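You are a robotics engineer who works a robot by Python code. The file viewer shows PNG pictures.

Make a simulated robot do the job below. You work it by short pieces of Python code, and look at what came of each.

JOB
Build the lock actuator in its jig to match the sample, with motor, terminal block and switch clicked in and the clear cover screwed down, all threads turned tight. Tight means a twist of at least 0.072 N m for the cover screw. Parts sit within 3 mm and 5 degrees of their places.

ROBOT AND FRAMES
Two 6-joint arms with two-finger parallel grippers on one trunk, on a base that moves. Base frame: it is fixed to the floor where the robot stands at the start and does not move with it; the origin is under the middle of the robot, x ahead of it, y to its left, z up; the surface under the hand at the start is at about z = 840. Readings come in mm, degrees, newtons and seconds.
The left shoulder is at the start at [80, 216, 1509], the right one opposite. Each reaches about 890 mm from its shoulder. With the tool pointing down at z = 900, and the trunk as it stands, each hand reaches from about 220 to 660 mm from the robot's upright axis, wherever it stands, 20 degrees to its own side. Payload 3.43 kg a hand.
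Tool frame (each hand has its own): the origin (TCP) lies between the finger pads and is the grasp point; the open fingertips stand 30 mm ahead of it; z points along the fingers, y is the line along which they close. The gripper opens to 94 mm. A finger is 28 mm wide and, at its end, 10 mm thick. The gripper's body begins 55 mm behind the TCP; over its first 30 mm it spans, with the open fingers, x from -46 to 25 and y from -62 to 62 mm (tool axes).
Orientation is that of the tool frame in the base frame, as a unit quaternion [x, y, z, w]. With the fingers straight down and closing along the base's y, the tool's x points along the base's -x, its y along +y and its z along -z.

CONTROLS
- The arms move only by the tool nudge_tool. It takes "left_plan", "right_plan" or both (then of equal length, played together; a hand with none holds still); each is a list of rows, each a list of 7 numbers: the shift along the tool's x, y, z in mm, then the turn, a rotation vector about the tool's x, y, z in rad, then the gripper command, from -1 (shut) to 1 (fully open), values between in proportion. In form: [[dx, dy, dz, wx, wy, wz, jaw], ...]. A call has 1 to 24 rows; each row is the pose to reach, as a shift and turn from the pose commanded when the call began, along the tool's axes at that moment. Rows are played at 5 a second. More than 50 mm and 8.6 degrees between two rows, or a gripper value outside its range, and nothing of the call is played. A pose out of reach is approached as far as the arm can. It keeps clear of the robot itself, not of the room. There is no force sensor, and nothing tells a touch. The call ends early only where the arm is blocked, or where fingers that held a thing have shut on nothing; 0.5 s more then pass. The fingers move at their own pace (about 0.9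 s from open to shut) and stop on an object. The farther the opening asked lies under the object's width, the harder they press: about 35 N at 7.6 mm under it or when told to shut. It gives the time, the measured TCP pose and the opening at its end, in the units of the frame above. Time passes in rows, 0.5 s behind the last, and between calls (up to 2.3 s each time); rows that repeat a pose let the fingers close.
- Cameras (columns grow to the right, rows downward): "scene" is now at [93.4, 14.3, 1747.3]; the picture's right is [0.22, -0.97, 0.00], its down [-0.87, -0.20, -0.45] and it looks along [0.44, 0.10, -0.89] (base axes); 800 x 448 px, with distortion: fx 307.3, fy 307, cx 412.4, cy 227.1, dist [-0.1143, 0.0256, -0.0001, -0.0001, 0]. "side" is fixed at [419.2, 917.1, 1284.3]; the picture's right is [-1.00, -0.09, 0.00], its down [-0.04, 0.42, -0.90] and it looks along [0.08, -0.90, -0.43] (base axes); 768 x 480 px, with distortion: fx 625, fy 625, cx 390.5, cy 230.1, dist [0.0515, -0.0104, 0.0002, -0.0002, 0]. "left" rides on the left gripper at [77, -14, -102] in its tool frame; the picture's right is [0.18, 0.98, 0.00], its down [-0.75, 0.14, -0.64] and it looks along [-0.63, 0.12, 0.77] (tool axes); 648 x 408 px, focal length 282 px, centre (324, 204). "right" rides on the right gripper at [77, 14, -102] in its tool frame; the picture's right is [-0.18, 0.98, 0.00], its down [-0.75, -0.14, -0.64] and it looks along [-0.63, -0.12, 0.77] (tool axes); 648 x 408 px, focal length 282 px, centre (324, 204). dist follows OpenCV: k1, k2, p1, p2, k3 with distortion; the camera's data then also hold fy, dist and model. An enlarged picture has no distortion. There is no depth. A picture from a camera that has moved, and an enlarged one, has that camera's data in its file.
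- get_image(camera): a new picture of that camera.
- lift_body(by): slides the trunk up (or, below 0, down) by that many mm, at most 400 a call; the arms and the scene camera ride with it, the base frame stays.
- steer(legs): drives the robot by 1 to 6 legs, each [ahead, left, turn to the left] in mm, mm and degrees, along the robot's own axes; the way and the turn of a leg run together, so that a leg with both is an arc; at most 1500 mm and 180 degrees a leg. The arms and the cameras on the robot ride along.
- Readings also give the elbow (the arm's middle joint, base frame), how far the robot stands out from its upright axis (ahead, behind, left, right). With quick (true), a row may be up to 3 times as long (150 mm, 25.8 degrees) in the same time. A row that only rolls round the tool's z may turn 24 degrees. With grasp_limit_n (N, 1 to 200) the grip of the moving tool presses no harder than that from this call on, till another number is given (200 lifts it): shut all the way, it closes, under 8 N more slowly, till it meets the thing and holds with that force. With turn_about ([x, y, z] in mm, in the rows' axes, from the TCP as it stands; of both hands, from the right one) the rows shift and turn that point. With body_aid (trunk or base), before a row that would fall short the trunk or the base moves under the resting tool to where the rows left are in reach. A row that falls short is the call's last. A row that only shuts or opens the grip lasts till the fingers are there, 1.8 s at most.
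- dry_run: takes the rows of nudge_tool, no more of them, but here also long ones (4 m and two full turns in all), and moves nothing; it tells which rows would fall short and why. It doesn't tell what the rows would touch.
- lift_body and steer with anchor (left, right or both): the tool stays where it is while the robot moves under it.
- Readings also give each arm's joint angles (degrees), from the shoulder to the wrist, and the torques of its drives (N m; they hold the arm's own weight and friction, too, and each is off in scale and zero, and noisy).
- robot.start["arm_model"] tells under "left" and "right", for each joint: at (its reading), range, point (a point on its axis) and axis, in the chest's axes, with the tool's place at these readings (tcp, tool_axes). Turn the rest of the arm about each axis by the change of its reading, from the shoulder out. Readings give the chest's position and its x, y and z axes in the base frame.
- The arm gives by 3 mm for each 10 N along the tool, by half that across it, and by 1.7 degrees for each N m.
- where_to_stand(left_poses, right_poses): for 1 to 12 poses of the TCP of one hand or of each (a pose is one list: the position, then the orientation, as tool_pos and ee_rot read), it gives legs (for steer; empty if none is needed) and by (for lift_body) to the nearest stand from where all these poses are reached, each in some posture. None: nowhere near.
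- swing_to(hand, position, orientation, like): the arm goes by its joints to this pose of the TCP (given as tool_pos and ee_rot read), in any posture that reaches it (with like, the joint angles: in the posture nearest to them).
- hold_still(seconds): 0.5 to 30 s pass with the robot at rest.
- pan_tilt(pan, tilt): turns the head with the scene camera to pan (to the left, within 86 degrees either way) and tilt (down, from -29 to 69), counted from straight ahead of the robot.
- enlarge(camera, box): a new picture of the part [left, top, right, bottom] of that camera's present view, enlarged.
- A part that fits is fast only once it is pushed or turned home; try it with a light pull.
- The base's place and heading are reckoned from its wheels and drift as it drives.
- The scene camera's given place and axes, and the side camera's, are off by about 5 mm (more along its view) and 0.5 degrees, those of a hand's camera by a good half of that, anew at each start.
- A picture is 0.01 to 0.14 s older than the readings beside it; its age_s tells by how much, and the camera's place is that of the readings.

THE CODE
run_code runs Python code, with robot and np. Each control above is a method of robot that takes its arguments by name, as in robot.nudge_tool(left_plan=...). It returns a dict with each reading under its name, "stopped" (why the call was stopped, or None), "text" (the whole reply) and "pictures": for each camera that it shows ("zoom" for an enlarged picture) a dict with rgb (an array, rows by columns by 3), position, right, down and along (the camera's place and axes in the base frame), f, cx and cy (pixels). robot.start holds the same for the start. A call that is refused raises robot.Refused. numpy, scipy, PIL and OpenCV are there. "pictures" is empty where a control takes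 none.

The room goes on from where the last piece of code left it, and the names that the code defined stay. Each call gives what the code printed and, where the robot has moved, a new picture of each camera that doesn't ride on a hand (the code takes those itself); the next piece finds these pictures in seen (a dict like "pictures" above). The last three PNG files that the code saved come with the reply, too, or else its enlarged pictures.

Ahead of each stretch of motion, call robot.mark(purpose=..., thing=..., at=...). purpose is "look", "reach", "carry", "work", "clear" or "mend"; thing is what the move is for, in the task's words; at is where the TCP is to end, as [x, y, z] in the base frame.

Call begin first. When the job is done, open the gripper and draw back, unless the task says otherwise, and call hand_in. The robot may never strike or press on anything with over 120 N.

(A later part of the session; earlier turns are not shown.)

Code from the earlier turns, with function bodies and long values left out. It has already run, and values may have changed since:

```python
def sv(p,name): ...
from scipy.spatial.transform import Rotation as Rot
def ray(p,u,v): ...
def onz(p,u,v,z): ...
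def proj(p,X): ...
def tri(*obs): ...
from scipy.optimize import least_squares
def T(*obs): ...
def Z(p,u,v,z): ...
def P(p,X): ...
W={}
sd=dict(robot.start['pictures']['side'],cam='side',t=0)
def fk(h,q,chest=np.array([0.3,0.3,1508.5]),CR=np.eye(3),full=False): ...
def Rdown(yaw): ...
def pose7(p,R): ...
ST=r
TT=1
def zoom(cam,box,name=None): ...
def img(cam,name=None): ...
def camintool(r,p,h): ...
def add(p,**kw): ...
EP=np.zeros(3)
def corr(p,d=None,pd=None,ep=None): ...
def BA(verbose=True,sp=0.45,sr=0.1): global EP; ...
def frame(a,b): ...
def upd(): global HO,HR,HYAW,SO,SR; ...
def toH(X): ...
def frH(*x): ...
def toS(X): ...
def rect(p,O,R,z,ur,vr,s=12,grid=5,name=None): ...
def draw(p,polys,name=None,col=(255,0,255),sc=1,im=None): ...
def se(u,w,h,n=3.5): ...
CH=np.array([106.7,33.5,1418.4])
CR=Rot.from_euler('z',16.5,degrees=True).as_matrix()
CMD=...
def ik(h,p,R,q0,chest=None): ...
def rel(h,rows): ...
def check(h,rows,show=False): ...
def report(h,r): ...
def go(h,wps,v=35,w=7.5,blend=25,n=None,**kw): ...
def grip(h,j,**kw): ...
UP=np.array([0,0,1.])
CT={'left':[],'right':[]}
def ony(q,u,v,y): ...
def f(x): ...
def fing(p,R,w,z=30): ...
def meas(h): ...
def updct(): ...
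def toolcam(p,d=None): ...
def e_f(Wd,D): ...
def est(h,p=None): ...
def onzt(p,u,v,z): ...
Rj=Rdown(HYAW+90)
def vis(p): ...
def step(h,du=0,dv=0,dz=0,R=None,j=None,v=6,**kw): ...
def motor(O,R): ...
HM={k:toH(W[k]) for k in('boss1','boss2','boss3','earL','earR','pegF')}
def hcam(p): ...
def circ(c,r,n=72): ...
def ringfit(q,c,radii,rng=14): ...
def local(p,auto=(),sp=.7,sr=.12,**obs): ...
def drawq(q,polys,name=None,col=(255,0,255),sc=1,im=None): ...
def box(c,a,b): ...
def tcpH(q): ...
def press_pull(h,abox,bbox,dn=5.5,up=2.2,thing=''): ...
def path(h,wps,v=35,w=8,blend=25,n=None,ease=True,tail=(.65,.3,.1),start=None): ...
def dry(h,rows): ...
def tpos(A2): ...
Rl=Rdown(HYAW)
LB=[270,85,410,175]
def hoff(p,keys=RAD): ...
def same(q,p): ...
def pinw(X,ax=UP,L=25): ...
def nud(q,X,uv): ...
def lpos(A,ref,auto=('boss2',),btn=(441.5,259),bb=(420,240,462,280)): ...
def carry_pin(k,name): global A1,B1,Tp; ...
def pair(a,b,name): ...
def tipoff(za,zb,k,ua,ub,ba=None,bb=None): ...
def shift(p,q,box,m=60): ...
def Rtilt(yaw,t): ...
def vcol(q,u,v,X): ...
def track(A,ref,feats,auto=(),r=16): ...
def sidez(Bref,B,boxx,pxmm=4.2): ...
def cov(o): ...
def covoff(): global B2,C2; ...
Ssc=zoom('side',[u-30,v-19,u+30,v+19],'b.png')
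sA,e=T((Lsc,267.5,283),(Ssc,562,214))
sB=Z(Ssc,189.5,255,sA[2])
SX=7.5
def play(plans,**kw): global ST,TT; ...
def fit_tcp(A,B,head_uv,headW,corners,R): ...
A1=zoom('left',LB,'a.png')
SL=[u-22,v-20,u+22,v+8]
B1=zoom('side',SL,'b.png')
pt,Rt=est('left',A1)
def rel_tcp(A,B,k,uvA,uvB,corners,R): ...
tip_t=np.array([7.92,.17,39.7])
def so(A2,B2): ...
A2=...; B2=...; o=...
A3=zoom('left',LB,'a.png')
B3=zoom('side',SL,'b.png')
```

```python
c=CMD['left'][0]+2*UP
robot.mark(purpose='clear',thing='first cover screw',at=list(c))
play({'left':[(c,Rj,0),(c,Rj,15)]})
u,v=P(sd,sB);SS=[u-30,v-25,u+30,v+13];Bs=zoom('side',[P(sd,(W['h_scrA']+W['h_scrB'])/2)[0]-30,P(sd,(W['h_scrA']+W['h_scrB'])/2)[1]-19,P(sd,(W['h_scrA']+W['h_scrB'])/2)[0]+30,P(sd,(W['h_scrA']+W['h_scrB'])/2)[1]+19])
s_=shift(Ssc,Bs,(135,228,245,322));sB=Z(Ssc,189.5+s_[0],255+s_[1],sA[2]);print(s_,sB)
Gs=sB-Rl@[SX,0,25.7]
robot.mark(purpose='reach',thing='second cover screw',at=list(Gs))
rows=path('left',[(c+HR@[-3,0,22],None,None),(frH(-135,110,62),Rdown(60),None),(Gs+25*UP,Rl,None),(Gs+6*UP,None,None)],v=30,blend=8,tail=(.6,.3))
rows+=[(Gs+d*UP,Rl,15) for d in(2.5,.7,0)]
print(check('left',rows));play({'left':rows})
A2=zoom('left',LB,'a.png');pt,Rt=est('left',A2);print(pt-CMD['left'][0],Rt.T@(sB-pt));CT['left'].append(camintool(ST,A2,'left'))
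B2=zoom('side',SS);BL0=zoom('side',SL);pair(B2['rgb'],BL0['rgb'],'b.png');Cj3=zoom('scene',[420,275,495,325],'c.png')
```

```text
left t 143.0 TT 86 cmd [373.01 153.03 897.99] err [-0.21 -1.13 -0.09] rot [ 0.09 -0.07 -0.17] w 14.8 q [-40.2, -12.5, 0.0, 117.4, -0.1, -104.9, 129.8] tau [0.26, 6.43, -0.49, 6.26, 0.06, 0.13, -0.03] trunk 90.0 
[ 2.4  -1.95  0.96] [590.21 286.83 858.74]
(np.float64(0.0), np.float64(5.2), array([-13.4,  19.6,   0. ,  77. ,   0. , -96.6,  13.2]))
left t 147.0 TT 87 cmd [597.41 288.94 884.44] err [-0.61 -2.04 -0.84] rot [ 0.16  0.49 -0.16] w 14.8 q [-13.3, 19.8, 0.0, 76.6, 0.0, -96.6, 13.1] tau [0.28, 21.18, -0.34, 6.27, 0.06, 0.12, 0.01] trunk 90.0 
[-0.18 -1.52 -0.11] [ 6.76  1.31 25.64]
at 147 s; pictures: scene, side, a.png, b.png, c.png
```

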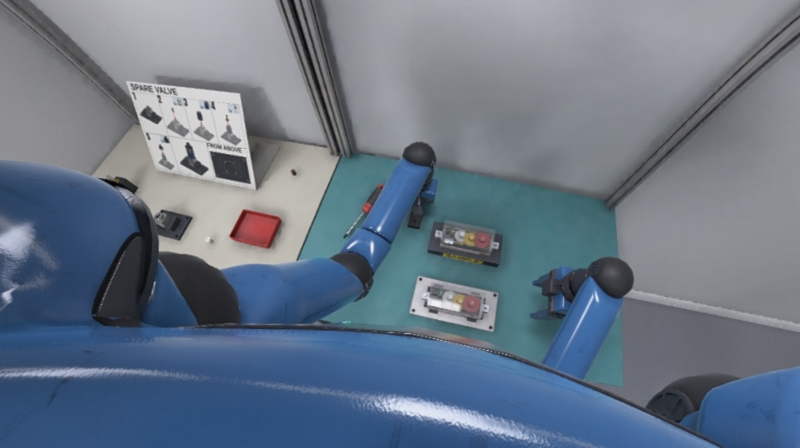

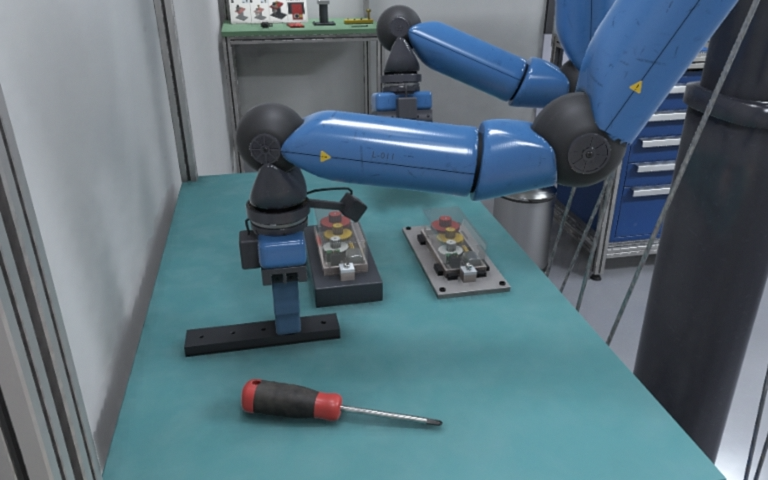

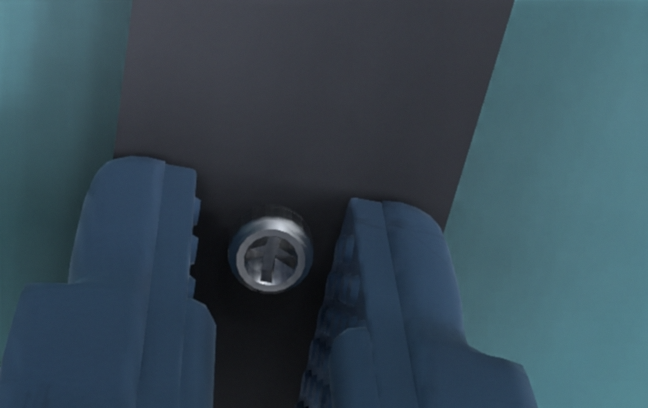

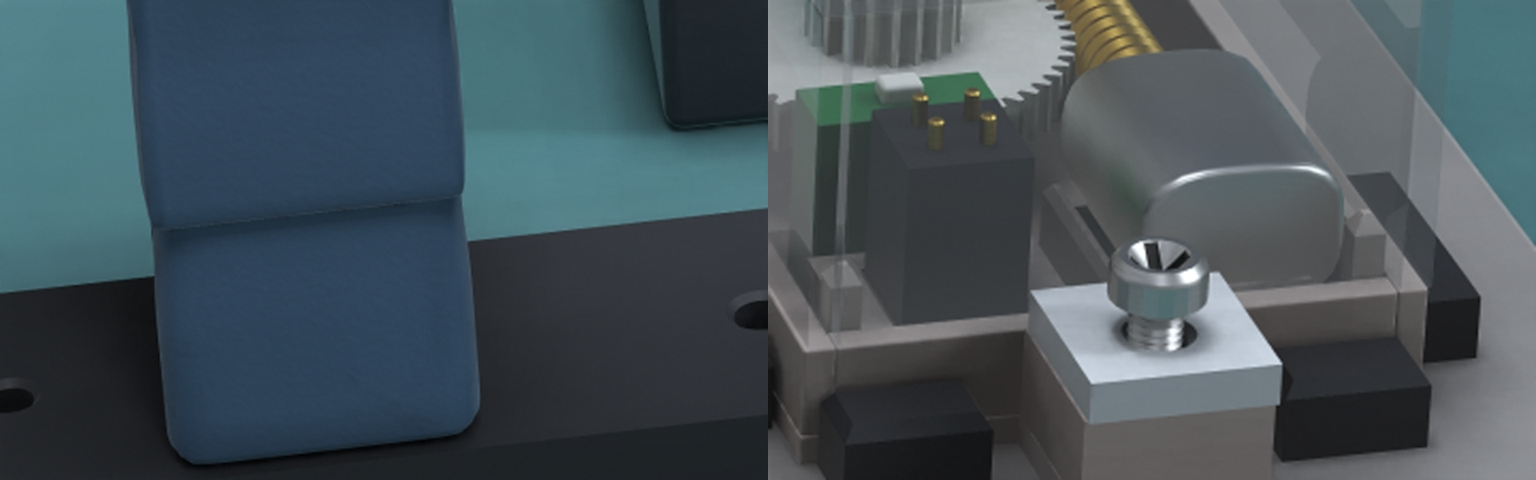

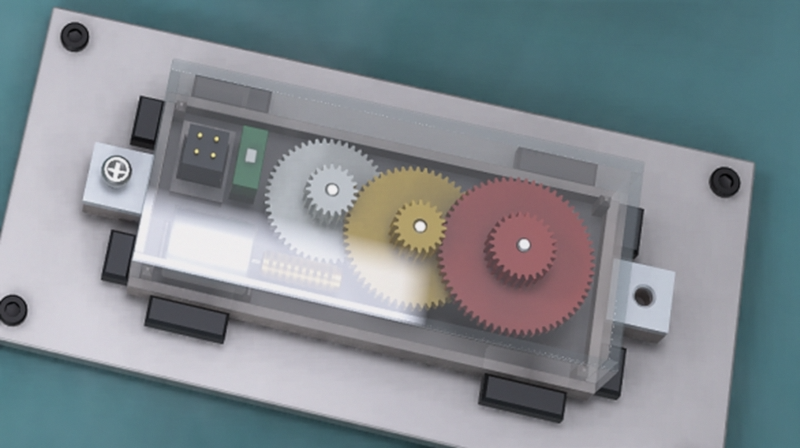

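```python
print(onzt(A2,271,260,26))
c=CMD['left'][0]+Rl@[0,.5,0]
play({'left':[(c,Rl,15),(c,Rl,0)]})
A3=zoom('left',LB);s_=shift(A2,A3,(238,228,304,294));h_t=onzt(A3,271+s_[0],260+s_[1],26);print(s_,h_t);huv=(271+s_[0],260+s_[1])
Rk=Rdown(HYAW-90);Ts=frH(*(HM['cR']+[.3,.2,13.5]))-Rk@h_t
robot.mark(purpose='carry',thing='second cover screw',at=list(Ts-5*UP))
rows=path('left',[(c+12*UP,None,None)],v=5,blend=0)
rows+=path('left',[(c+36*UP,None,None),(frH(-130,105,80),Rdown(-15),None),(frH(0,65,82),Rdown(-50),None),(frH(92,28,76),Rk,None),(Ts+12*UP+HR@[1.5,0,0],None,None),(Ts+3.5*UP,None,None)],v=34,blend=7,start=rows[-1])
print(check('left',rows),len(rows))
if dry('left',rows):
    play({'left':rows})
    A1=zoom('left',LB,'a.png');r0=img('right');u,v=P(r0,frH(*HM['cR']));RE=[u-40,v-25,u+40,v+25];B1=zoom('right',RE,'b.png')
    pt,Rt=est('left',A1);print(HR.T@(pt-CMD['left'][0]))
    u,v=P(sd,frH(*HM['cR']));SR_=[u-22,v-20,u+22,v+8];C1=zoom('side',SR_,'c.png')
```

```text
[ 7.06  1.07 26.  ]
left t 147.8 TT 88 cmd [597.26 289.42 884.44] err [ 0.04 -0.02 -0.64] rot [ 0.06  0.36 -0.16] w 7.9 q [-13.2, 19.8, 0.0, 76.7, 0.0, -96.6, 12.9] tau [0.04, 19.98, -0.41, 6.36, -0.01, -0.04, 0.08] trunk 90.0 
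[-9.   -0.13  0.92] [ 6.9   0.13 26.  ]
(np.float64(0.0), np.float64(2.1), array([ -59.2,    8.7,    0. ,   96.3,    0. , -105. ,  -30.9])) 21
left hand would fall short: row 19, 20, 21 (row 19: the arm would meet the robot's body; short by 21.0 mm and 0.0 degrees; no clear posture reaches the last pose from here; it does with the base -100.0 mm ahead and 0.0 to the left; it does with the tool turned by [-4.0, 14.0, 0.0] degrees about the base axes; with body_aid the robot looks for a place from which the rows are in reach)
at 148 s; pictures: scene, side, 409_zoom.png
```

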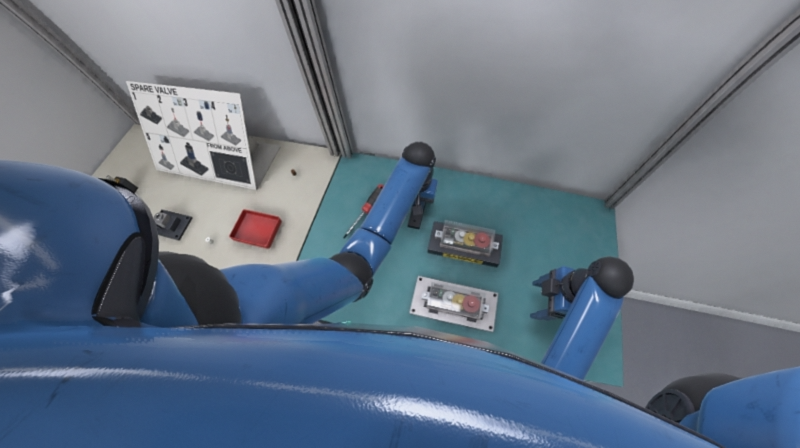

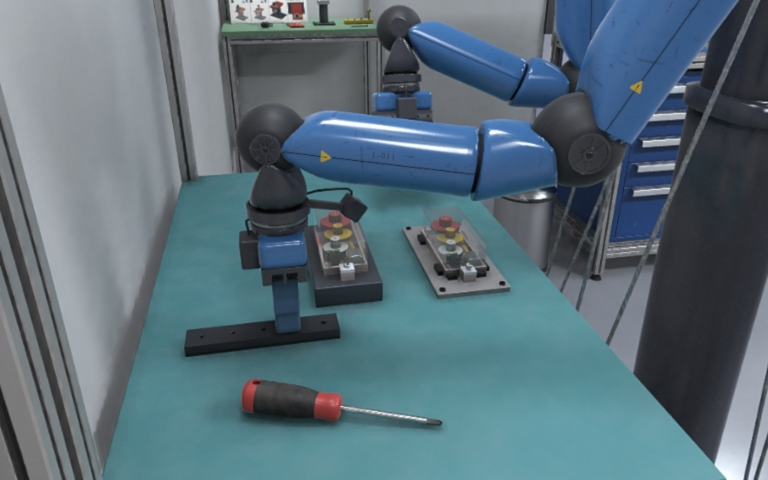

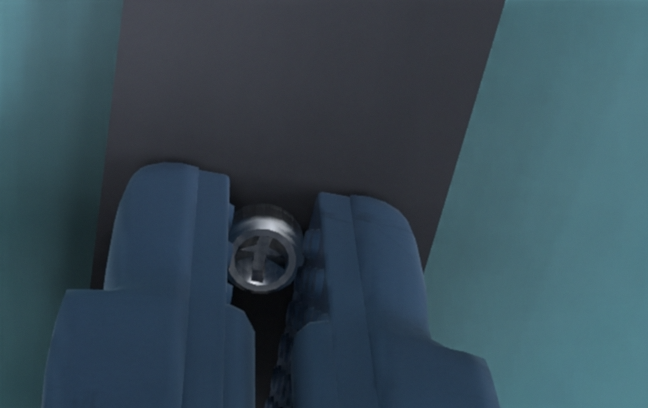

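```python
def virt(p,R,base=(0,0,0),dz=90):
    Rb=Rot.from_euler('z',base[2],degrees=True).as_matrix();M=CR@Rb.T
    return M@(np.array(p,float)-[base[0],base[1],0])+[CH[0],CH[1],-dz],M@R
def vdry(h,poses,base=(0,0,0)):
    rows=path(h,[(*virt(p,R,base),None) for p,R in poses],v=60,w=20,blend=0,tail=())
    print(h,check(h,rows),len(rows));dry(h,rows)
vdry('left',[(Ts+60*UP,Rk),(Ts-5*UP,Rk)])
for k in('cL','cR'):
    X=frH(*HM[k]);az=np.degrees(np.arctan2(X[1]+216,X[0]-80))
    vdry('right',[(np.r_[X[:2],1048],Rdown(az+100)),(np.r_[X[:2],1040],Rdown(az+165)),(np.r_[X[:2],1025],Rdown(az)),(np.r_[X[:2],1025],Rdown(az-165))])
```

```text
left (np.float64(0.0), np.float64(16.0), array([-33.9,   9.5,   0. ,  77.6,   0. , -87.1, -39.8])) 6
every row is in reach
right (np.float64(0.0), np.float64(0.6), array([ -50.7,   18.6,    0. ,   87.6,    0. , -106.2,  164.9])) 27
right hand would fall short: row 4, 5, 6, 7, 8, 9, 10, 11, 12, 13, 14 (row 4: the arm would meet the other arm; short by 83.0 mm and 14.0 degrees; no clear posture reaches the last pose from here; it does with the base 141.0 mm ahead and 141.0 to the left; with body_aid the robot looks for a place from which the rows are in reach)
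0 [485.82 -81.   946.08] [   9.7  -13.8    0.   126.6   12.6 -114.7  -99.3] 0.0 0.3
3 [504.98  94.42 955.29] [ -25.2    2.5    0.   112.7    2.9 -114.8  -96.8] 0.0 0.2
right (np.float64(0.0), np.float64(0.2), array([ -31.6,    8.1,    0. ,  102.1,    0. , -110.2,  164.9])) 25
every row is in reach
at 148 s; pictures: scene, side
```

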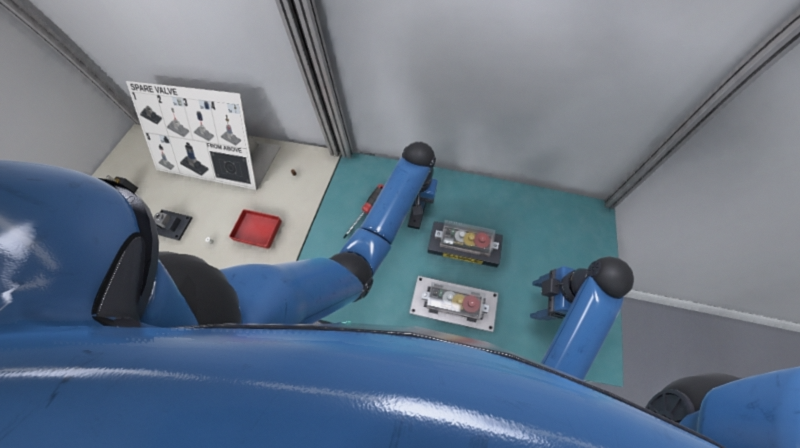

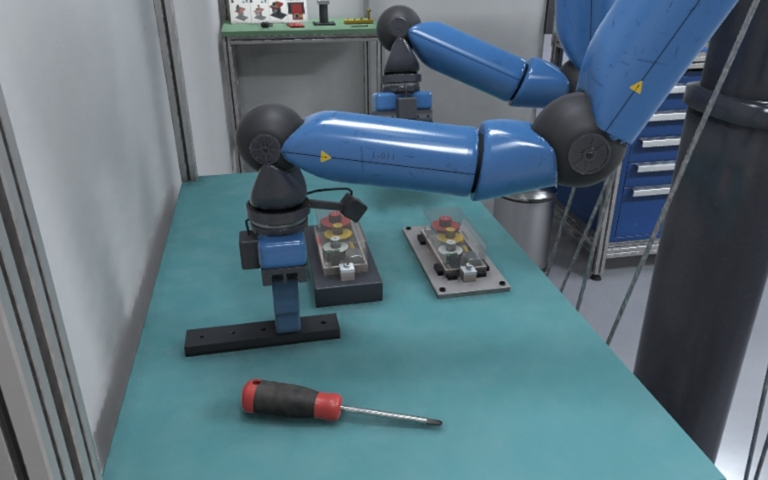

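```python
BASE=(-25,35,0)
def vdry2(pl,pr,n=24,show=False):
    rl=path('left',[(*virt(p,R,BASE),j) for p,R,j in pl],v=60,w=20,blend=0,tail=(),n=n);rr=path('right',[(*virt(p,R,BASE),j) for p,R,j in pr],v=60,w=20,blend=0,tail=(),n=n)
    print(check('left',rl,show),check('right',rr,show));print(robot.dry_run(left_plan=rel('left',rl),right_plan=rel('right',rr))['text'])
X=frH(*HM['cL']);az=45
vdry2([([520,427,900],Rdown(-3),40),([520,427,872],Rdown(-3),40)],[([400,-150,1030],Rdown(106),30),(np.r_[X[:2],1048],Rdown(az+100),30),(np.r_[X[:2],1040],Rdown(az+165),30),(np.r_[X[:2],1020],Rdown(az),30),(np.r_[X[:2],1020],Rdown(az-165),30)])
# V-shaped handover
for yawL,tl in((-80,-45),):
    RL=Rtilt(yawL,tl);ax=RL[:,0];print('axis to tip',ax)
    PL=np.array([420,150,1050.]);PR=PL-ax*45
    for sgn in(1,-1):
        yR=sgn*RL[:,2];RR=np.stack([np.cross(yR,ax),yR,ax],1);print('cam side',RR[:,0])
        vdry2([([520,427,900],Rdown(-3),26),([480,380,980],Rdown(-25),26),(PL,RL,26)],[([400,-200,1040],Rdown(106),50),(PR-ax*100,RR,50),(PR,RR,50)])
    yR=RL[:,1]*-1;RR=np.stack([np.cross(yR,ax),yR,ax],1);print('cam side',RR[:,0])
    vdry2([([520,427,900],Rdown(-3),26),([480,380,980],Rdown(-25),26),(PL,RL,26)],[([400,-200,1040],Rdown(106),50),(PR-ax*100,RR,50),(PR,RR,50)])
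```

```text
(np.float64(0.0), np.float64(18.6), array([ 20.8,  28.6,   0. ,  43.8,   0. , -72.4, -23.8])) (np.float64(0.0), np.float64(0.5), array([ -45.5,   17. ,    0. ,   89.1,    0. , -106. ,  165.5]))
right hand would fall short: row 7, 8 (row 7: the arm would meet the other arm; short by 7.0 mm and 2.0 degrees; no clear posture reaches the last pose from here; it does with the base 0.0 mm ahead and 100.0 to the left; with body_aid the robot looks for a place from which the rows are in reach)
axis to tip [-0.12  0.7  -0.71]
cam side [0.98 0.17 0.  ]
0 [ 492.21 -106.42  945.08] [  15.6  -13.2    0.   125.9   12.6 -115.5 -101.9] 0.0 -0.5
1 [511.39 -98.79 946.14] [  12.3  -10.2    0.   123.7   10.  -115.6 -102.7] 0.0 -0.6
2 [530.58 -91.16 947.21] [   9.4   -7.1    0.   121.3    7.3 -115.6 -104. ] 0.0 -0.6
3 [549.76 -83.52 948.27] [   6.8   -4.1    0.   118.6    4.5 -115.4 -105.8] 0.0 -0.4
4 [568.94 -75.89 949.33] [   4.5   -1.1    0.   115.7    1.7 -114.9 -107.8] 0.0 0.1
(np.float64(0.0), np.float64(13.8), array([  7.1,  -1.6,   0. , 107.2,  45.6, -98.9, -76.9])) (np.float64(0.0), np.float64(-0.6), array([ -21.6,   12.2,    0. ,   96.1,   44.1,  -95. , -159. ]))
every row is in reach
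cam side [-0.98 -0.17  0.  ]
0 [ 492.83 -106.18  945.11] [  15.5  -13.1    0.   125.9   12.5 -115.5 -101.9] 0.0 -0.5
1 [513.23 -98.06 946.24] [  12.    -9.9    0.   123.5    9.7 -115.6 -102.8] 0.0 -0.6
2 [533.64 -89.94 947.38] [   8.9   -6.6    0.   120.9    6.8 -115.5 -104.3] 0.0 -0.5
3 [554.05 -81.82 948.51] [   6.3   -3.4    0.   118.     3.9 -115.3 -106.2] 0.0 -0.3
4 [574.46 -73.7  949.64] [   3.9   -0.3    0.   114.9    0.9 -114.8 -108.5] 0.0 0.2
5 [579.28 -59.07 955.43] [   2.     2.3    0.   113.     1.5 -117.4 -103. ] 0.0 -2.4
6 [576.84 -41.42 963.39] [   0.4    4.5    0.   111.7    4.2 -120.9  -93.6] 0.0 -5.9
7 [574.4  -23.77 971.35] [  -0.9    6.6    0.   110.3    7.6 -123.8  -84.1] 0.0 -8.8
8 [571.96  -6.12 979.31] [  -2.     8.4    0.   109.    11.5 -126.   -74.2] 0.0 -11.0
9 [569.52  11.53 987.28] [  -2.9   10.1    0.   107.7   15.9 -127.5  -64.2] 0.0 -12.5
10 [567.08  29.18 995.24] [  -3.8   11.5    0.   106.6   20.6 -128.3  -54. ] 0.0 -13.3
11 [ 564.64   46.83 1003.2 ] [  -4.6   12.6    0.   105.7   25.4 -128.3  -43.9] 0.0 -13.3
12 [ 562.2    64.49 1011.16] [  -5.4   13.6    0.   105.    30.  -127.6  -33.8] 0.0 -12.6
13 [ 559.76   82.14 1019.12] [  -6.1   14.2    0.   104.6   34.4 -126.2  -24. ] 0.0 -11.2
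14 [ 557.32   99.79 1027.08] [  -7.    14.7    0.   104.4   38.3 -124.3  -14.5] 0.0 -9.3
15 [ 554.89  117.44 1035.04] [  -7.9   14.9    0.   104.4   41.7 -121.8   -5.3] 0.0 -6.8
16 [ 552.45  135.09 1043.  ] [  -8.9   14.9    0.   104.8   44.6 -118.8    3.5] 0.0 -3.8
17 [ 550.01  152.74 1050.96] [ -10.    14.8    0.   105.3   46.8 -115.4   12.1] 0.0 -0.4
(np.float64(0.0), np.float64(13.8), array([  7.1,  -1.6,   0. , 107.2,  45.6, -98.9, -76.9])) (np.float64(0.0), np.float64(-13.3), array([-21.6,  12.2,   0. ,  96.1,  44.1, -95. ,  21. ]))
right hand would fall short: row 6, 7, 8, 9, 10, 11, 12, 13, 14, 15, 16, 17, 18, 19, 20, 21, 22, 23, 24 (row 6: joint 5 at its end (1 is at the shoulder); short by 12.0 mm and 3.0 degrees; the last pose is in reach with the trunk moved by 50.0 mm; with body_aid the robot looks for a place from which the rows are in reach)
cam side [ 0.12 -0.7  -0.71]
0 [ 492.13 -106.45  945.07] [  15.7  -13.3    0.   125.9   12.6 -115.5 -101.9] 0.0 -0.5
1 [511.16 -98.88 946.13] [  12.3  -10.2    0.   123.8   10.  -115.6 -102.7] 0.0 -0.6
2 [530.19 -91.31 947.19] [   9.4   -7.2    0.   121.3    7.3 -115.6 -104. ] 0.0 -0.6
3 [549.21 -83.74 948.24] [   6.9   -4.2    0.   118.7    4.6 -115.4 -105.7] 0.0 -0.4
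4 [568.24 -76.17 949.3 ] [   4.6   -1.2    0.   115.8    1.8 -115.  -107.7] 0.0 0.0
5 [580.09 -64.96 952.78] [   2.8    1.1    0.   113.9    1.2 -115.3 -108.2] 0.0 -0.3
6 [577.53 -46.41 961.14] [   1.7    2.3    0.   114.     4.9 -117.3 -104.9] 0.0 -2.3
7 [574.97 -27.87 969.51] [   0.5    3.5    0.   113.9    8.7 -118.9 -101.4] 0.0 -3.9
8 [572.4   -9.32 977.87] [  -0.6    4.6    0.   113.8   12.6 -120.1  -97.8] 0.0 -5.1
9 [569.84   9.22 986.23] [  -1.6    5.8    0.   113.5   16.7 -120.8  -94.1] 0.0 -5.8
10 [567.28  27.76 994.6 ] [  -2.7    6.8    0.   113.1   20.7 -121.2  -90.4] 0.0 -6.2
11 [ 564.71   46.31 1002.96] [  -3.8    7.9    0.   112.6   24.7 -121.   -86.7] 0.0 -6.0
12 [ 562.15   64.85 1011.32] [  -4.9    8.9    0.   112.    28.6 -120.5  -83.1] 0.0 -5.5
13 [ 559.59   83.4  1019.69] [  -6.     9.9    0.   111.3   32.4 -119.6  -79.7] 0.0 -4.6
14 [ 557.03  101.94 1028.05] [  -7.1   10.8    0.   110.5   36.  -118.3  -76.4] 0.0 -3.3
15 [ 554.46  120.48 1036.41] [  -8.3   11.7    0.   109.7   39.4 -116.7  -73.5] 0.0 -1.7
16 [ 551.9   139.03 1044.78] [  -9.4   12.6    0.   108.7   42.6 -114.8  -70.8] 0.0 0.2
(np.float64(0.0), np.float64(13.8), array([  7.1,  -1.6,   0. , 107.2,  45.6, -98.9, -76.9])) (np.float64(0.0), np.float64(-6.2), array([-21.6,  12.2,   0. ,  96.1,  44.1, -95. , -69. ]))
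right hand would fall short: row 7, 8, 9, 10, 11, 12, 13, 14, 15, 16, 17, 18, 19, 20 (row 7: joint 5 at its end (1 is at the shoulder); short by 18.0 mm and 3.0 degrees; another posture of the arm reaches the last pose; with body_aid the robot looks for a place from which the rows are in reach)
at 148 s; pictures: scene, side
```

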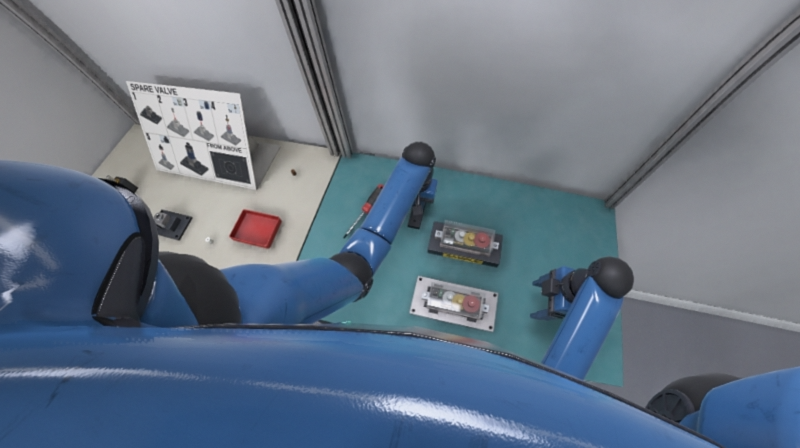

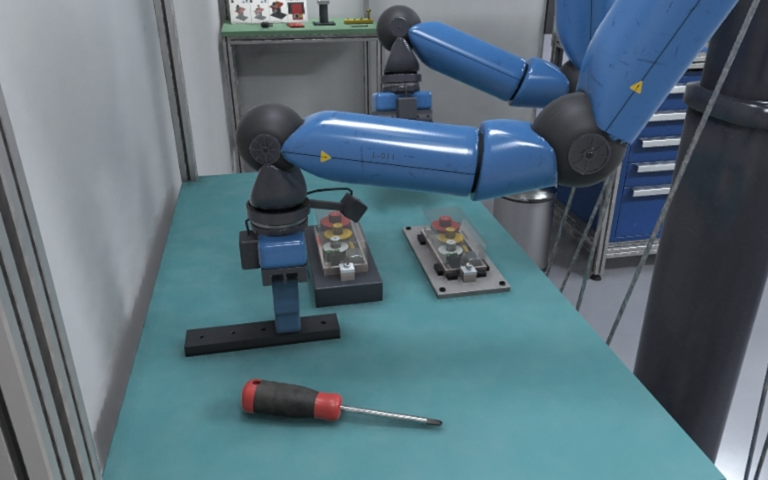

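```python
robot.mark(purpose='carry',thing='second cover screw',at=list(Ts-5*UP))
step('left',0,0,20,v=5)
r=robot.lift_body(by=90);print(r['stopped'],r['trunk travel left (down, up)'])
r=robot.steer(legs=[[-130.5,21,-16.4]]);print(r['text']);ST=r;TT+=1
A4=zoom('left',LB);print(shift(A3,A4,(232,225,298,294)))
C0=img('scene');u,v=P(C0,HO);CJ=[u-45,v-27,u+45,v+24];Cn=zoom('scene',CJ,'a.png');Ln=img('left','b.png');Rn=img('right','c.png')
print(P(Cn,[W[k] for k in('bolt_FL','bolt_NL','bolt_FR','bolt_NR')]))
```

```text
left t 149.1 TT 89 cmd [597.26 289.42 904.44] err [ 1.04 -1.72 -0.84] rot [ 0.06  0.36 -0.16] w 7.9 q [-13.3, 20.0, 0.0, 80.0, 0.0, -100.2, 13.0] tau [0.01, 21.58, -0.25, 6.25, 0.05, -0.05, 0.02] trunk 90.0 
None [-840.0, 0.0]
t: 152.7
left_tool_pos: [515.7, 144.1, 993.5]
left_ee_rot: [0.0, 1.0, 0.0, -0.001]
left_width: 7.9
left_joint angles: [-13.3, 20.0, 0.0, 79.9, 0.0, -100.0, 13.0]
left_joint torques: [-0.34, 20.91, -0.25, 6.59, 0.09, 0.08, 0.05]
left_elbow: [208.9, 215.0, 1179.6]
right_tool_pos: [293.3, -208.1, 1034.1]
right_ee_rot: [0.703, -0.701, -0.079, -0.085]
right_width: 70.2
right_joint angles: [17.6, -15.1, 0.0, 127.1, 14.2, -114.9, -101.8]
right_joint torques: [-0.73, 4.35, 1.04, 6.15, 0.22, 0.12, 0.23]
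right_elbow: [2.6, -163.0, 1152.2]
trunk travel left (down, up): [-840.0, 0.0]
robot x, y, heading: [-24.3, 30.4, 0.2]
stands out: [590.0, 366.0, 339.0, 371.0]
chest position: [-29.6, 36.2, 1508.0]
chest axes: [[1.0, 0.004, 0.0014], [-0.004, 1.0, -0.0005], [-0.0014, 0.0005, 1.0]]
head pan, tilt: [12.8, 63.2]
[-0.12 -0.89  0.56]
[[106.65 147.53]
 [115.84 377.76]
 [663.64 117.35]
 [696.19 345.01]]
at 153 s; pictures: scene, side, a.png, b.png, c.png
```

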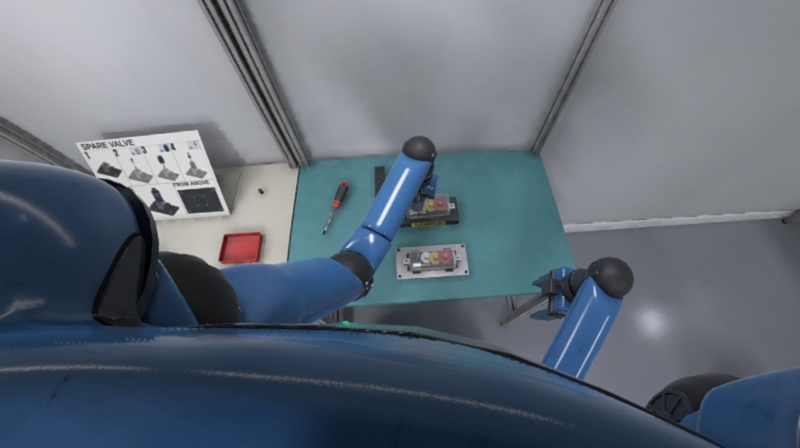

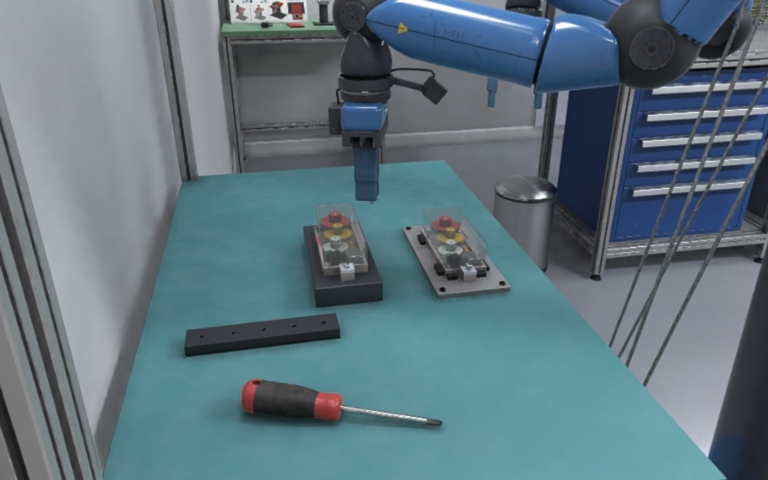

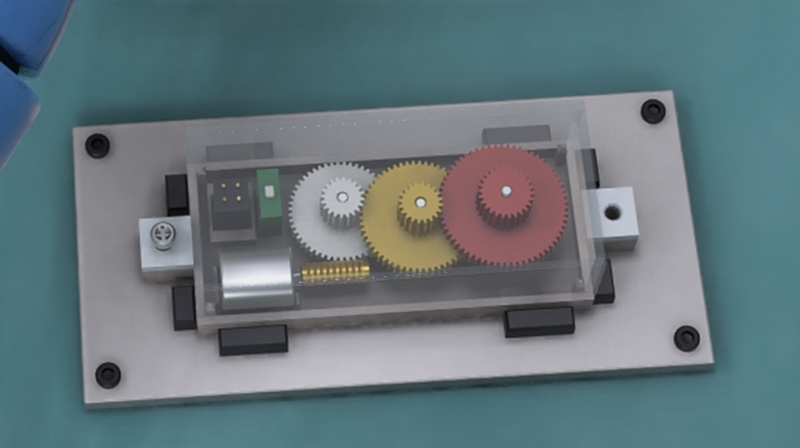

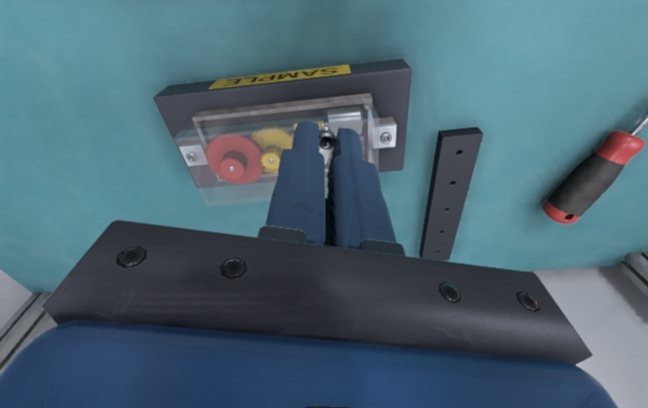

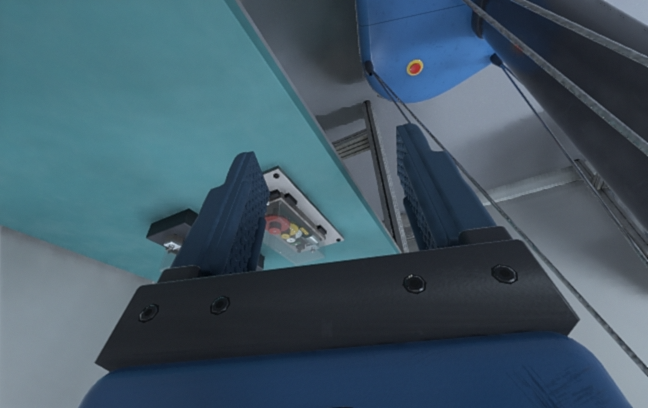

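```python
Ln2=zoom('left',[170,100,410,200],'a.png');Rn2=zoom('right',[255,160,365,255],'b.png');Ld=zoom('left',[525,105,648,235],'c.png')
print(P(Ln2,[W[k] for k in('s_scrL','s_scrR','s_r','s_y')]),P(Rn2,[W['bolt_NR'],W['bolt_NL']]))
```

```text
[[573.52 172.84]
 [ 43.69 222.54]
 [152.47 251.48]
 [258.97 230.41]] [[175.94  67.48]
 [442.07 345.74]]
at 153 s; pictures: a.png, b.png, c.png
```

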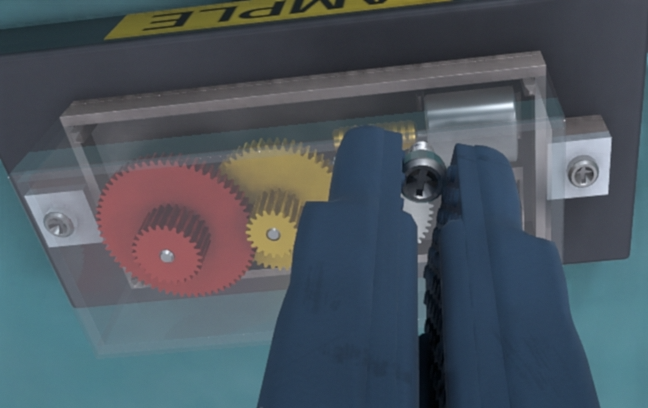

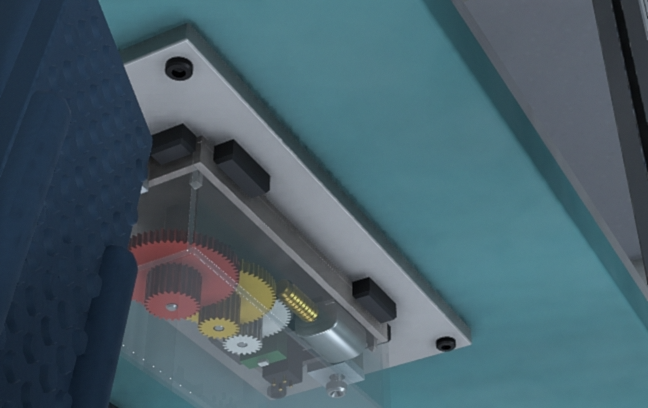

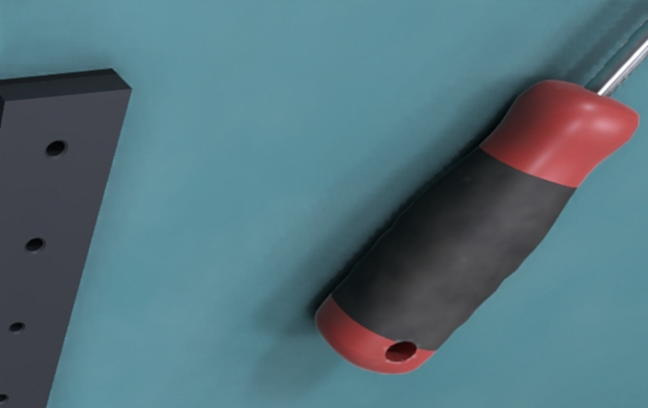

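```python
ob=[(Cn,{'bolt_FL':(97,144.5),'bolt_NL':(107.5,375),'bolt_FR':(653,110),'bolt_NR':(686.5,338)}),(Ln2,{'s_scrL':(583.5,175),'s_scrR':(55,226.5),'s_r':(167,257),'s_y':(273.5,234)}),(Rn2,{'bolt_NR':(179,71.5),'bolt_NL':(447,346.5)})]
def f(x):
    E=Rot.from_euler('z',x[2],degrees=True).as_matrix();r=[]
    for i,(p,d) in enumerate(ob):
        pd=x[3+6*i:9+6*i];q=corr(p,pd=pd);r+=list(pd/np.array([.45]*3+[.08]*3))
        for k,uv in d.items(): r+=list((proj(q,E@W[k]+[x[0],x[1],0])-uv)/.8)
    return r
s=least_squares(f,np.zeros(21));print(s.x,s.cost)
E2=Rot.from_euler('z',s.x[2],degrees=True).as_matrix();t2=np.array([s.x[0],s.x[1],0])
for k in W: W[k]=E2@W[k]+t2
EP=np.r_[(E2@[EP[0],EP[1],0]+t2)[:2],EP[2]+s.x[2]];oldH=HO.copy();upd();print(HO-oldH,HYAW)
# resync commanded poses
Mb=Rot.from_euler('z',-16.28,degrees=True).as_matrix()
for h in CMD:
    e_=est(h);print(h,e_[0],Mb@(CMD[h][0]-CH)+[-27.5,35.5,1508.4],Rot.from_matrix(e_[1]@(Mb@CMD[h][1]).T).as_rotvec(degrees=True))
    print('  chest from fk',e_[0]-fk(h,ST[h+'_joint angles'],np.zeros(3),Rot.from_euler('z',.22,degrees=True).as_matrix())[0])
Cd=zoom('scene',[290,175,390,240],'a.png');Sc=zoom('side',[230,365,450,445],'b.png');St=zoom('side',[405,410,450,436],'c.png')
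```

```text
[ 0.8   0.17  0.37 -0.06 -0.09  0.01 -0.03  0.04 -0.05 -0.36 -0.01  0.04
  0.05  0.03  0.04  0.42  0.1   0.16  0.04 -0.07 -0.09] 12.056504177319077
[0.34 2.74 0.  ] 16.72333970785186
left [516.01 143.21 993.84] [515.14 143.64 994.44] [-0.02  0.12 -0.21]
  chest from fk [ -28.1    35.36 1508.3 ]
right [ 292.72 -207.91 1034.36] [ 293.05 -207.86 1034.55] [ 0.12 -0.49  0.05]
  chest from fk [ -27.83   34.64 1508.48]
at 153 s; pictures: a.png, b.png, c.png
```

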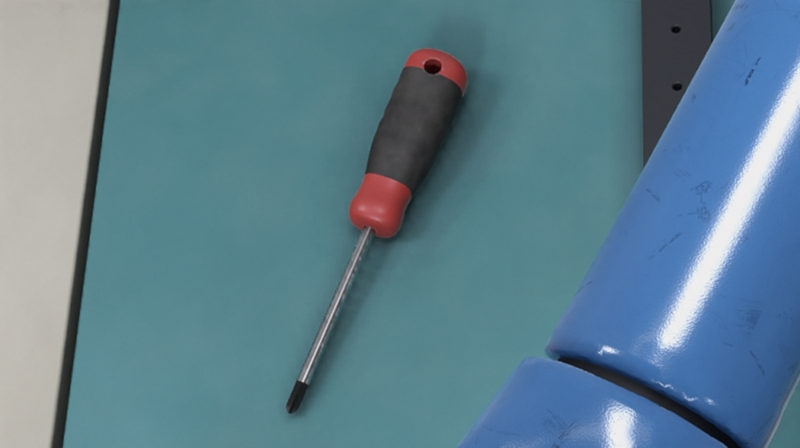

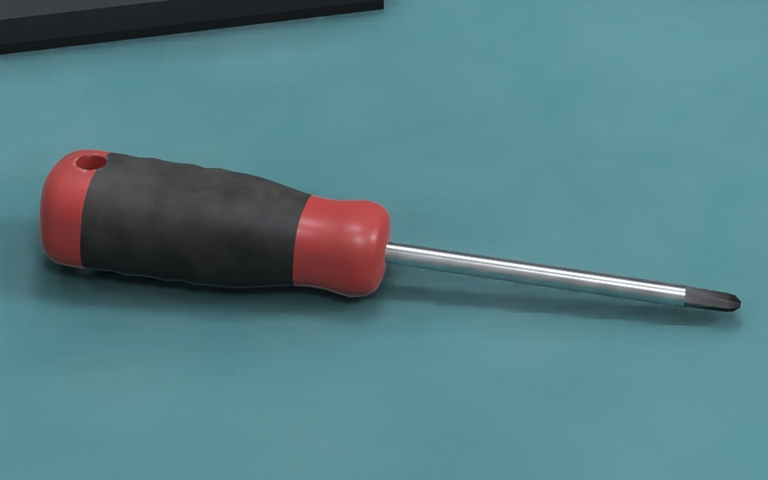

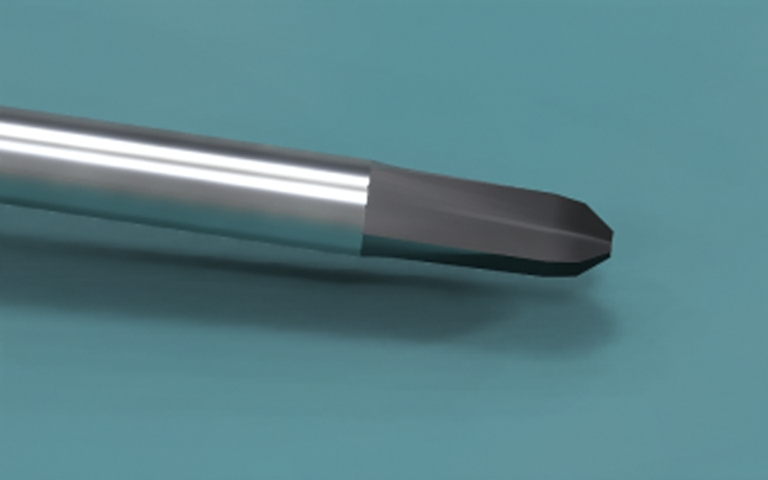

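```python
for h in CMD: CMD[h]=[Mb@(CMD[h][0]-CH)+[-27.4,35.4,1508.3],Mb@CMD[h][1]]
CH=np.array([-28,35,1508.4]);CR=Rot.from_euler('z',.22,degrees=True).as_matrix()
Rk=Rdown(HYAW-90);Rj=Rdown(HYAW+90);Ts=frH(*(HM['cR']+[.3,.2,13.6]))-Rk@h_t
robot.mark(purpose='carry',thing='second cover screw',at=list(Ts-5*UP))
rl=path('left',[(frH(92,22,92),Rk,None),(Ts+16*UP+HR@[1.5,0,0],None,None),(Ts+3.5*UP,None,None)],v=25,blend=8,n=16)
rr=path('right',[(frH(220,15,115),Rtilt(HYAW+90,-15),50)],n=16)
print(check('left',rl),check('right',rr))
t=robot.dry_run(left_plan=rel('left',rl),right_plan=rel('right',rr))['text'];print(t)
if t.startswith('every'):
    play({'left':rl,'right':rr})
    A1=zoom('left',LB,'a.png');r0=img('right');u,v=P(r0,frH(*HM['cR']));RE=[u-40,v-25,u+40,v+25];B1=zoom('right',RE,'b.png')
    pt,Rt=est('left',A1);print(HR.T@(pt-CMD['left'][0]))
    u,v=P(sd,frH(*HM['cR']));SR_=[u-22,v-20,u+22,v+8];C1=zoom('side',SR_,'c.png')
```

```text
0 [ 299.86 -205.25 1032.28] [  16.4  -13.8    0.   125.7   14.  -115.1 -101.2] 0.0 -0.1
(np.float64(0.0), np.float64(15.1), array([-35.4,  16.8,   0. ,  69.1,   0. , -85.9, -38.1])) (np.float64(0.0), np.float64(-0.1), array([   0.9,   13.1,    0. ,   85.3,   14.6, -102.5, -104.7]))
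every row is in reach
left t 156.4 TT 91 cmd [422.2  -10.85 907.7 ] err [ 2.2  -0.15  1.7 ] rot [-0.02  0.16 -0.3 ] w 7.9 q [-35.4, 16.8, 0.0, 69.2, 0.2, -86.2, -38.4] tau [-0.46, 18.71, -0.45, 6.65, 0.04, -0.03, 0.05] trunk 0.0 
right t 156.4 TT 91 cmd [ 474.98 -134.64  975.64] err [ 2.42 -0.16  2.46] rot [ 0.11 -0.51  0.35] w 51.4 q [0.9, 12.8, 0.0, 86.1, 14.8, -102.6, -104.9] tau [-0.4, 12.49, 1.01, 5.7, 0.2, -0.12, 0.2] trunk 0.0 
[1.37 1.35 1.64]
at 156 s; pictures: scene, side, a.png, b.png, c.png
```

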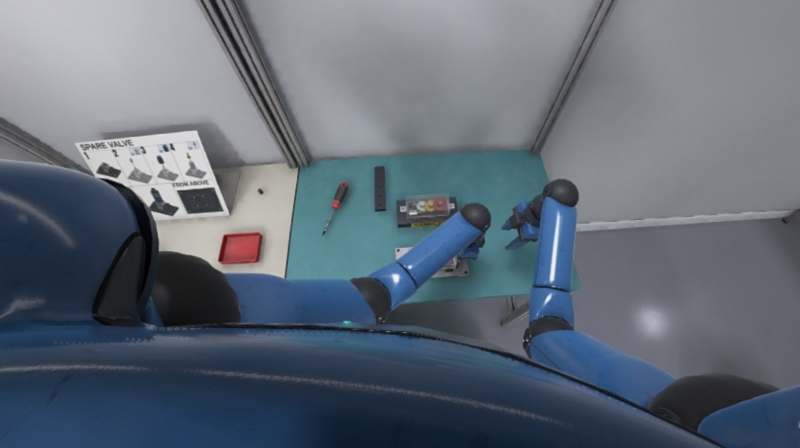

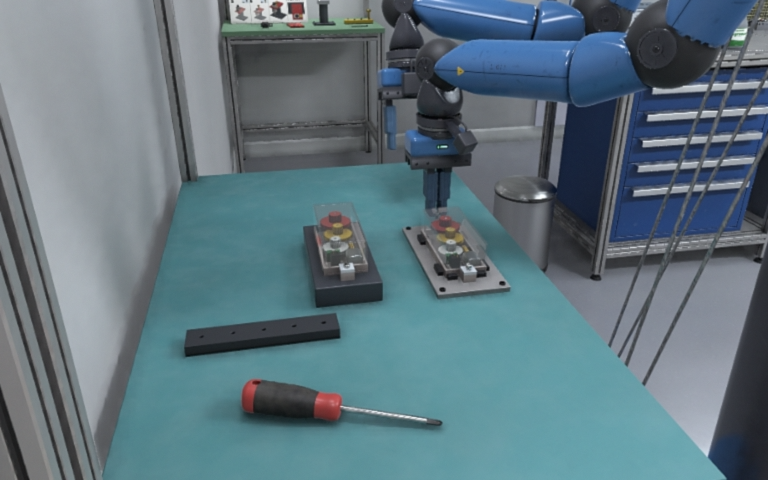

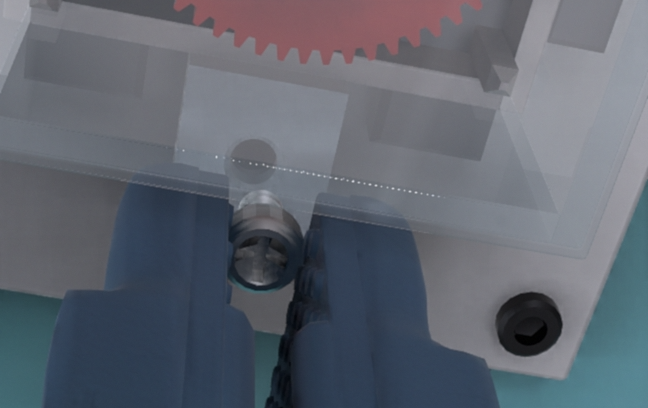

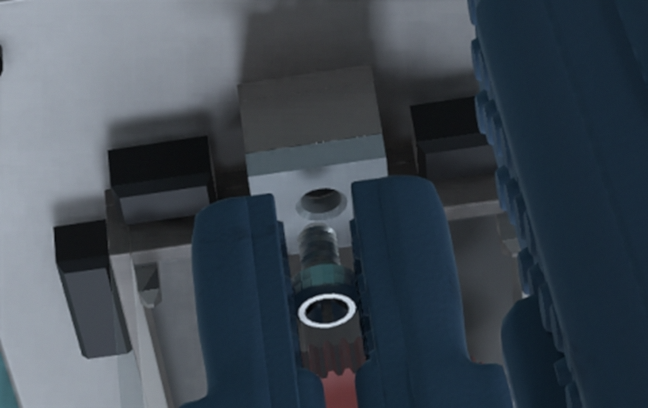

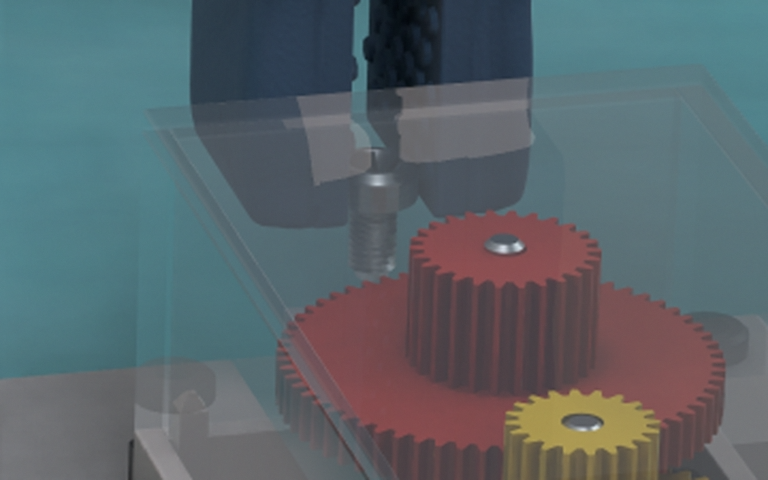

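```python
def so2(A,B,ha,hb,sb=(0,0)):
    qa=nud(hcam(A),HM['cR'],ha);qb=nud(hcam(B),HM['cR'],hb)
    top,e=tri((qa,262,260),(qb,327.5+sb[0],311+sb[1]));tip,e2=tri((qa,257.5,209),(qb,318+sb[0],237+sb[1]))
    print('top',top-HM['cR'],e,'tip',tip-HM['cR'],e2);return top-HM['cR'],tip-HM['cR']
top,tip=so2(A1,B1,(253,161),(321.5,203.5));o=(top+tip)/2;zt=top[2]-13.5
step('left',-o[0]*.7,-o[1]*.7,-(zt-1.2),v=3)
A2=zoom('left',LB,'a.png');B2=zoom('right',RE,'b.png')
sa=shift(A1,A2,(165,55,360,130),m=40);sb=shift(B1,B2,(295,262,362,335));print(sa,sb)
top,tip=so2(A2,B2,(253+sa[0],161+sa[1]),(321.5,203.5),sb)
```

```text
nud [-7.58 -3.65]
  nud [-2.69 -0.31]
top [ 2.39  1.37 19.1 ] [0.11, 0.11] tip [2.38 1.05 7.21] [0.06, 0.06]
left t 157.7 TT 92 cmd [420.91  -9.49 903.3 ] err [ 1.69 -1.11  0.2 ] rot [-0.02  0.16 -0.3 ] w 7.9 q [-35.3, 16.6, 0.0, 68.6, 0.2, -85.4, -38.4] tau [-0.35, 18.68, -0.59, 6.44, 0.0, 0.06, 0.05] trunk 0.0 
[ 7.21 34.5   0.77] [  4.08 -23.36   0.98]
  nud [10.38 -5.26]
  nud [-2.66 -1.72]
top [ 0.54  0.28 14.21] [0.03, 0.03] tip [ 0.64 -0.03  2.17] [0.16, 0.16]
at 158 s; pictures: scene, side, a.png, b.png
```

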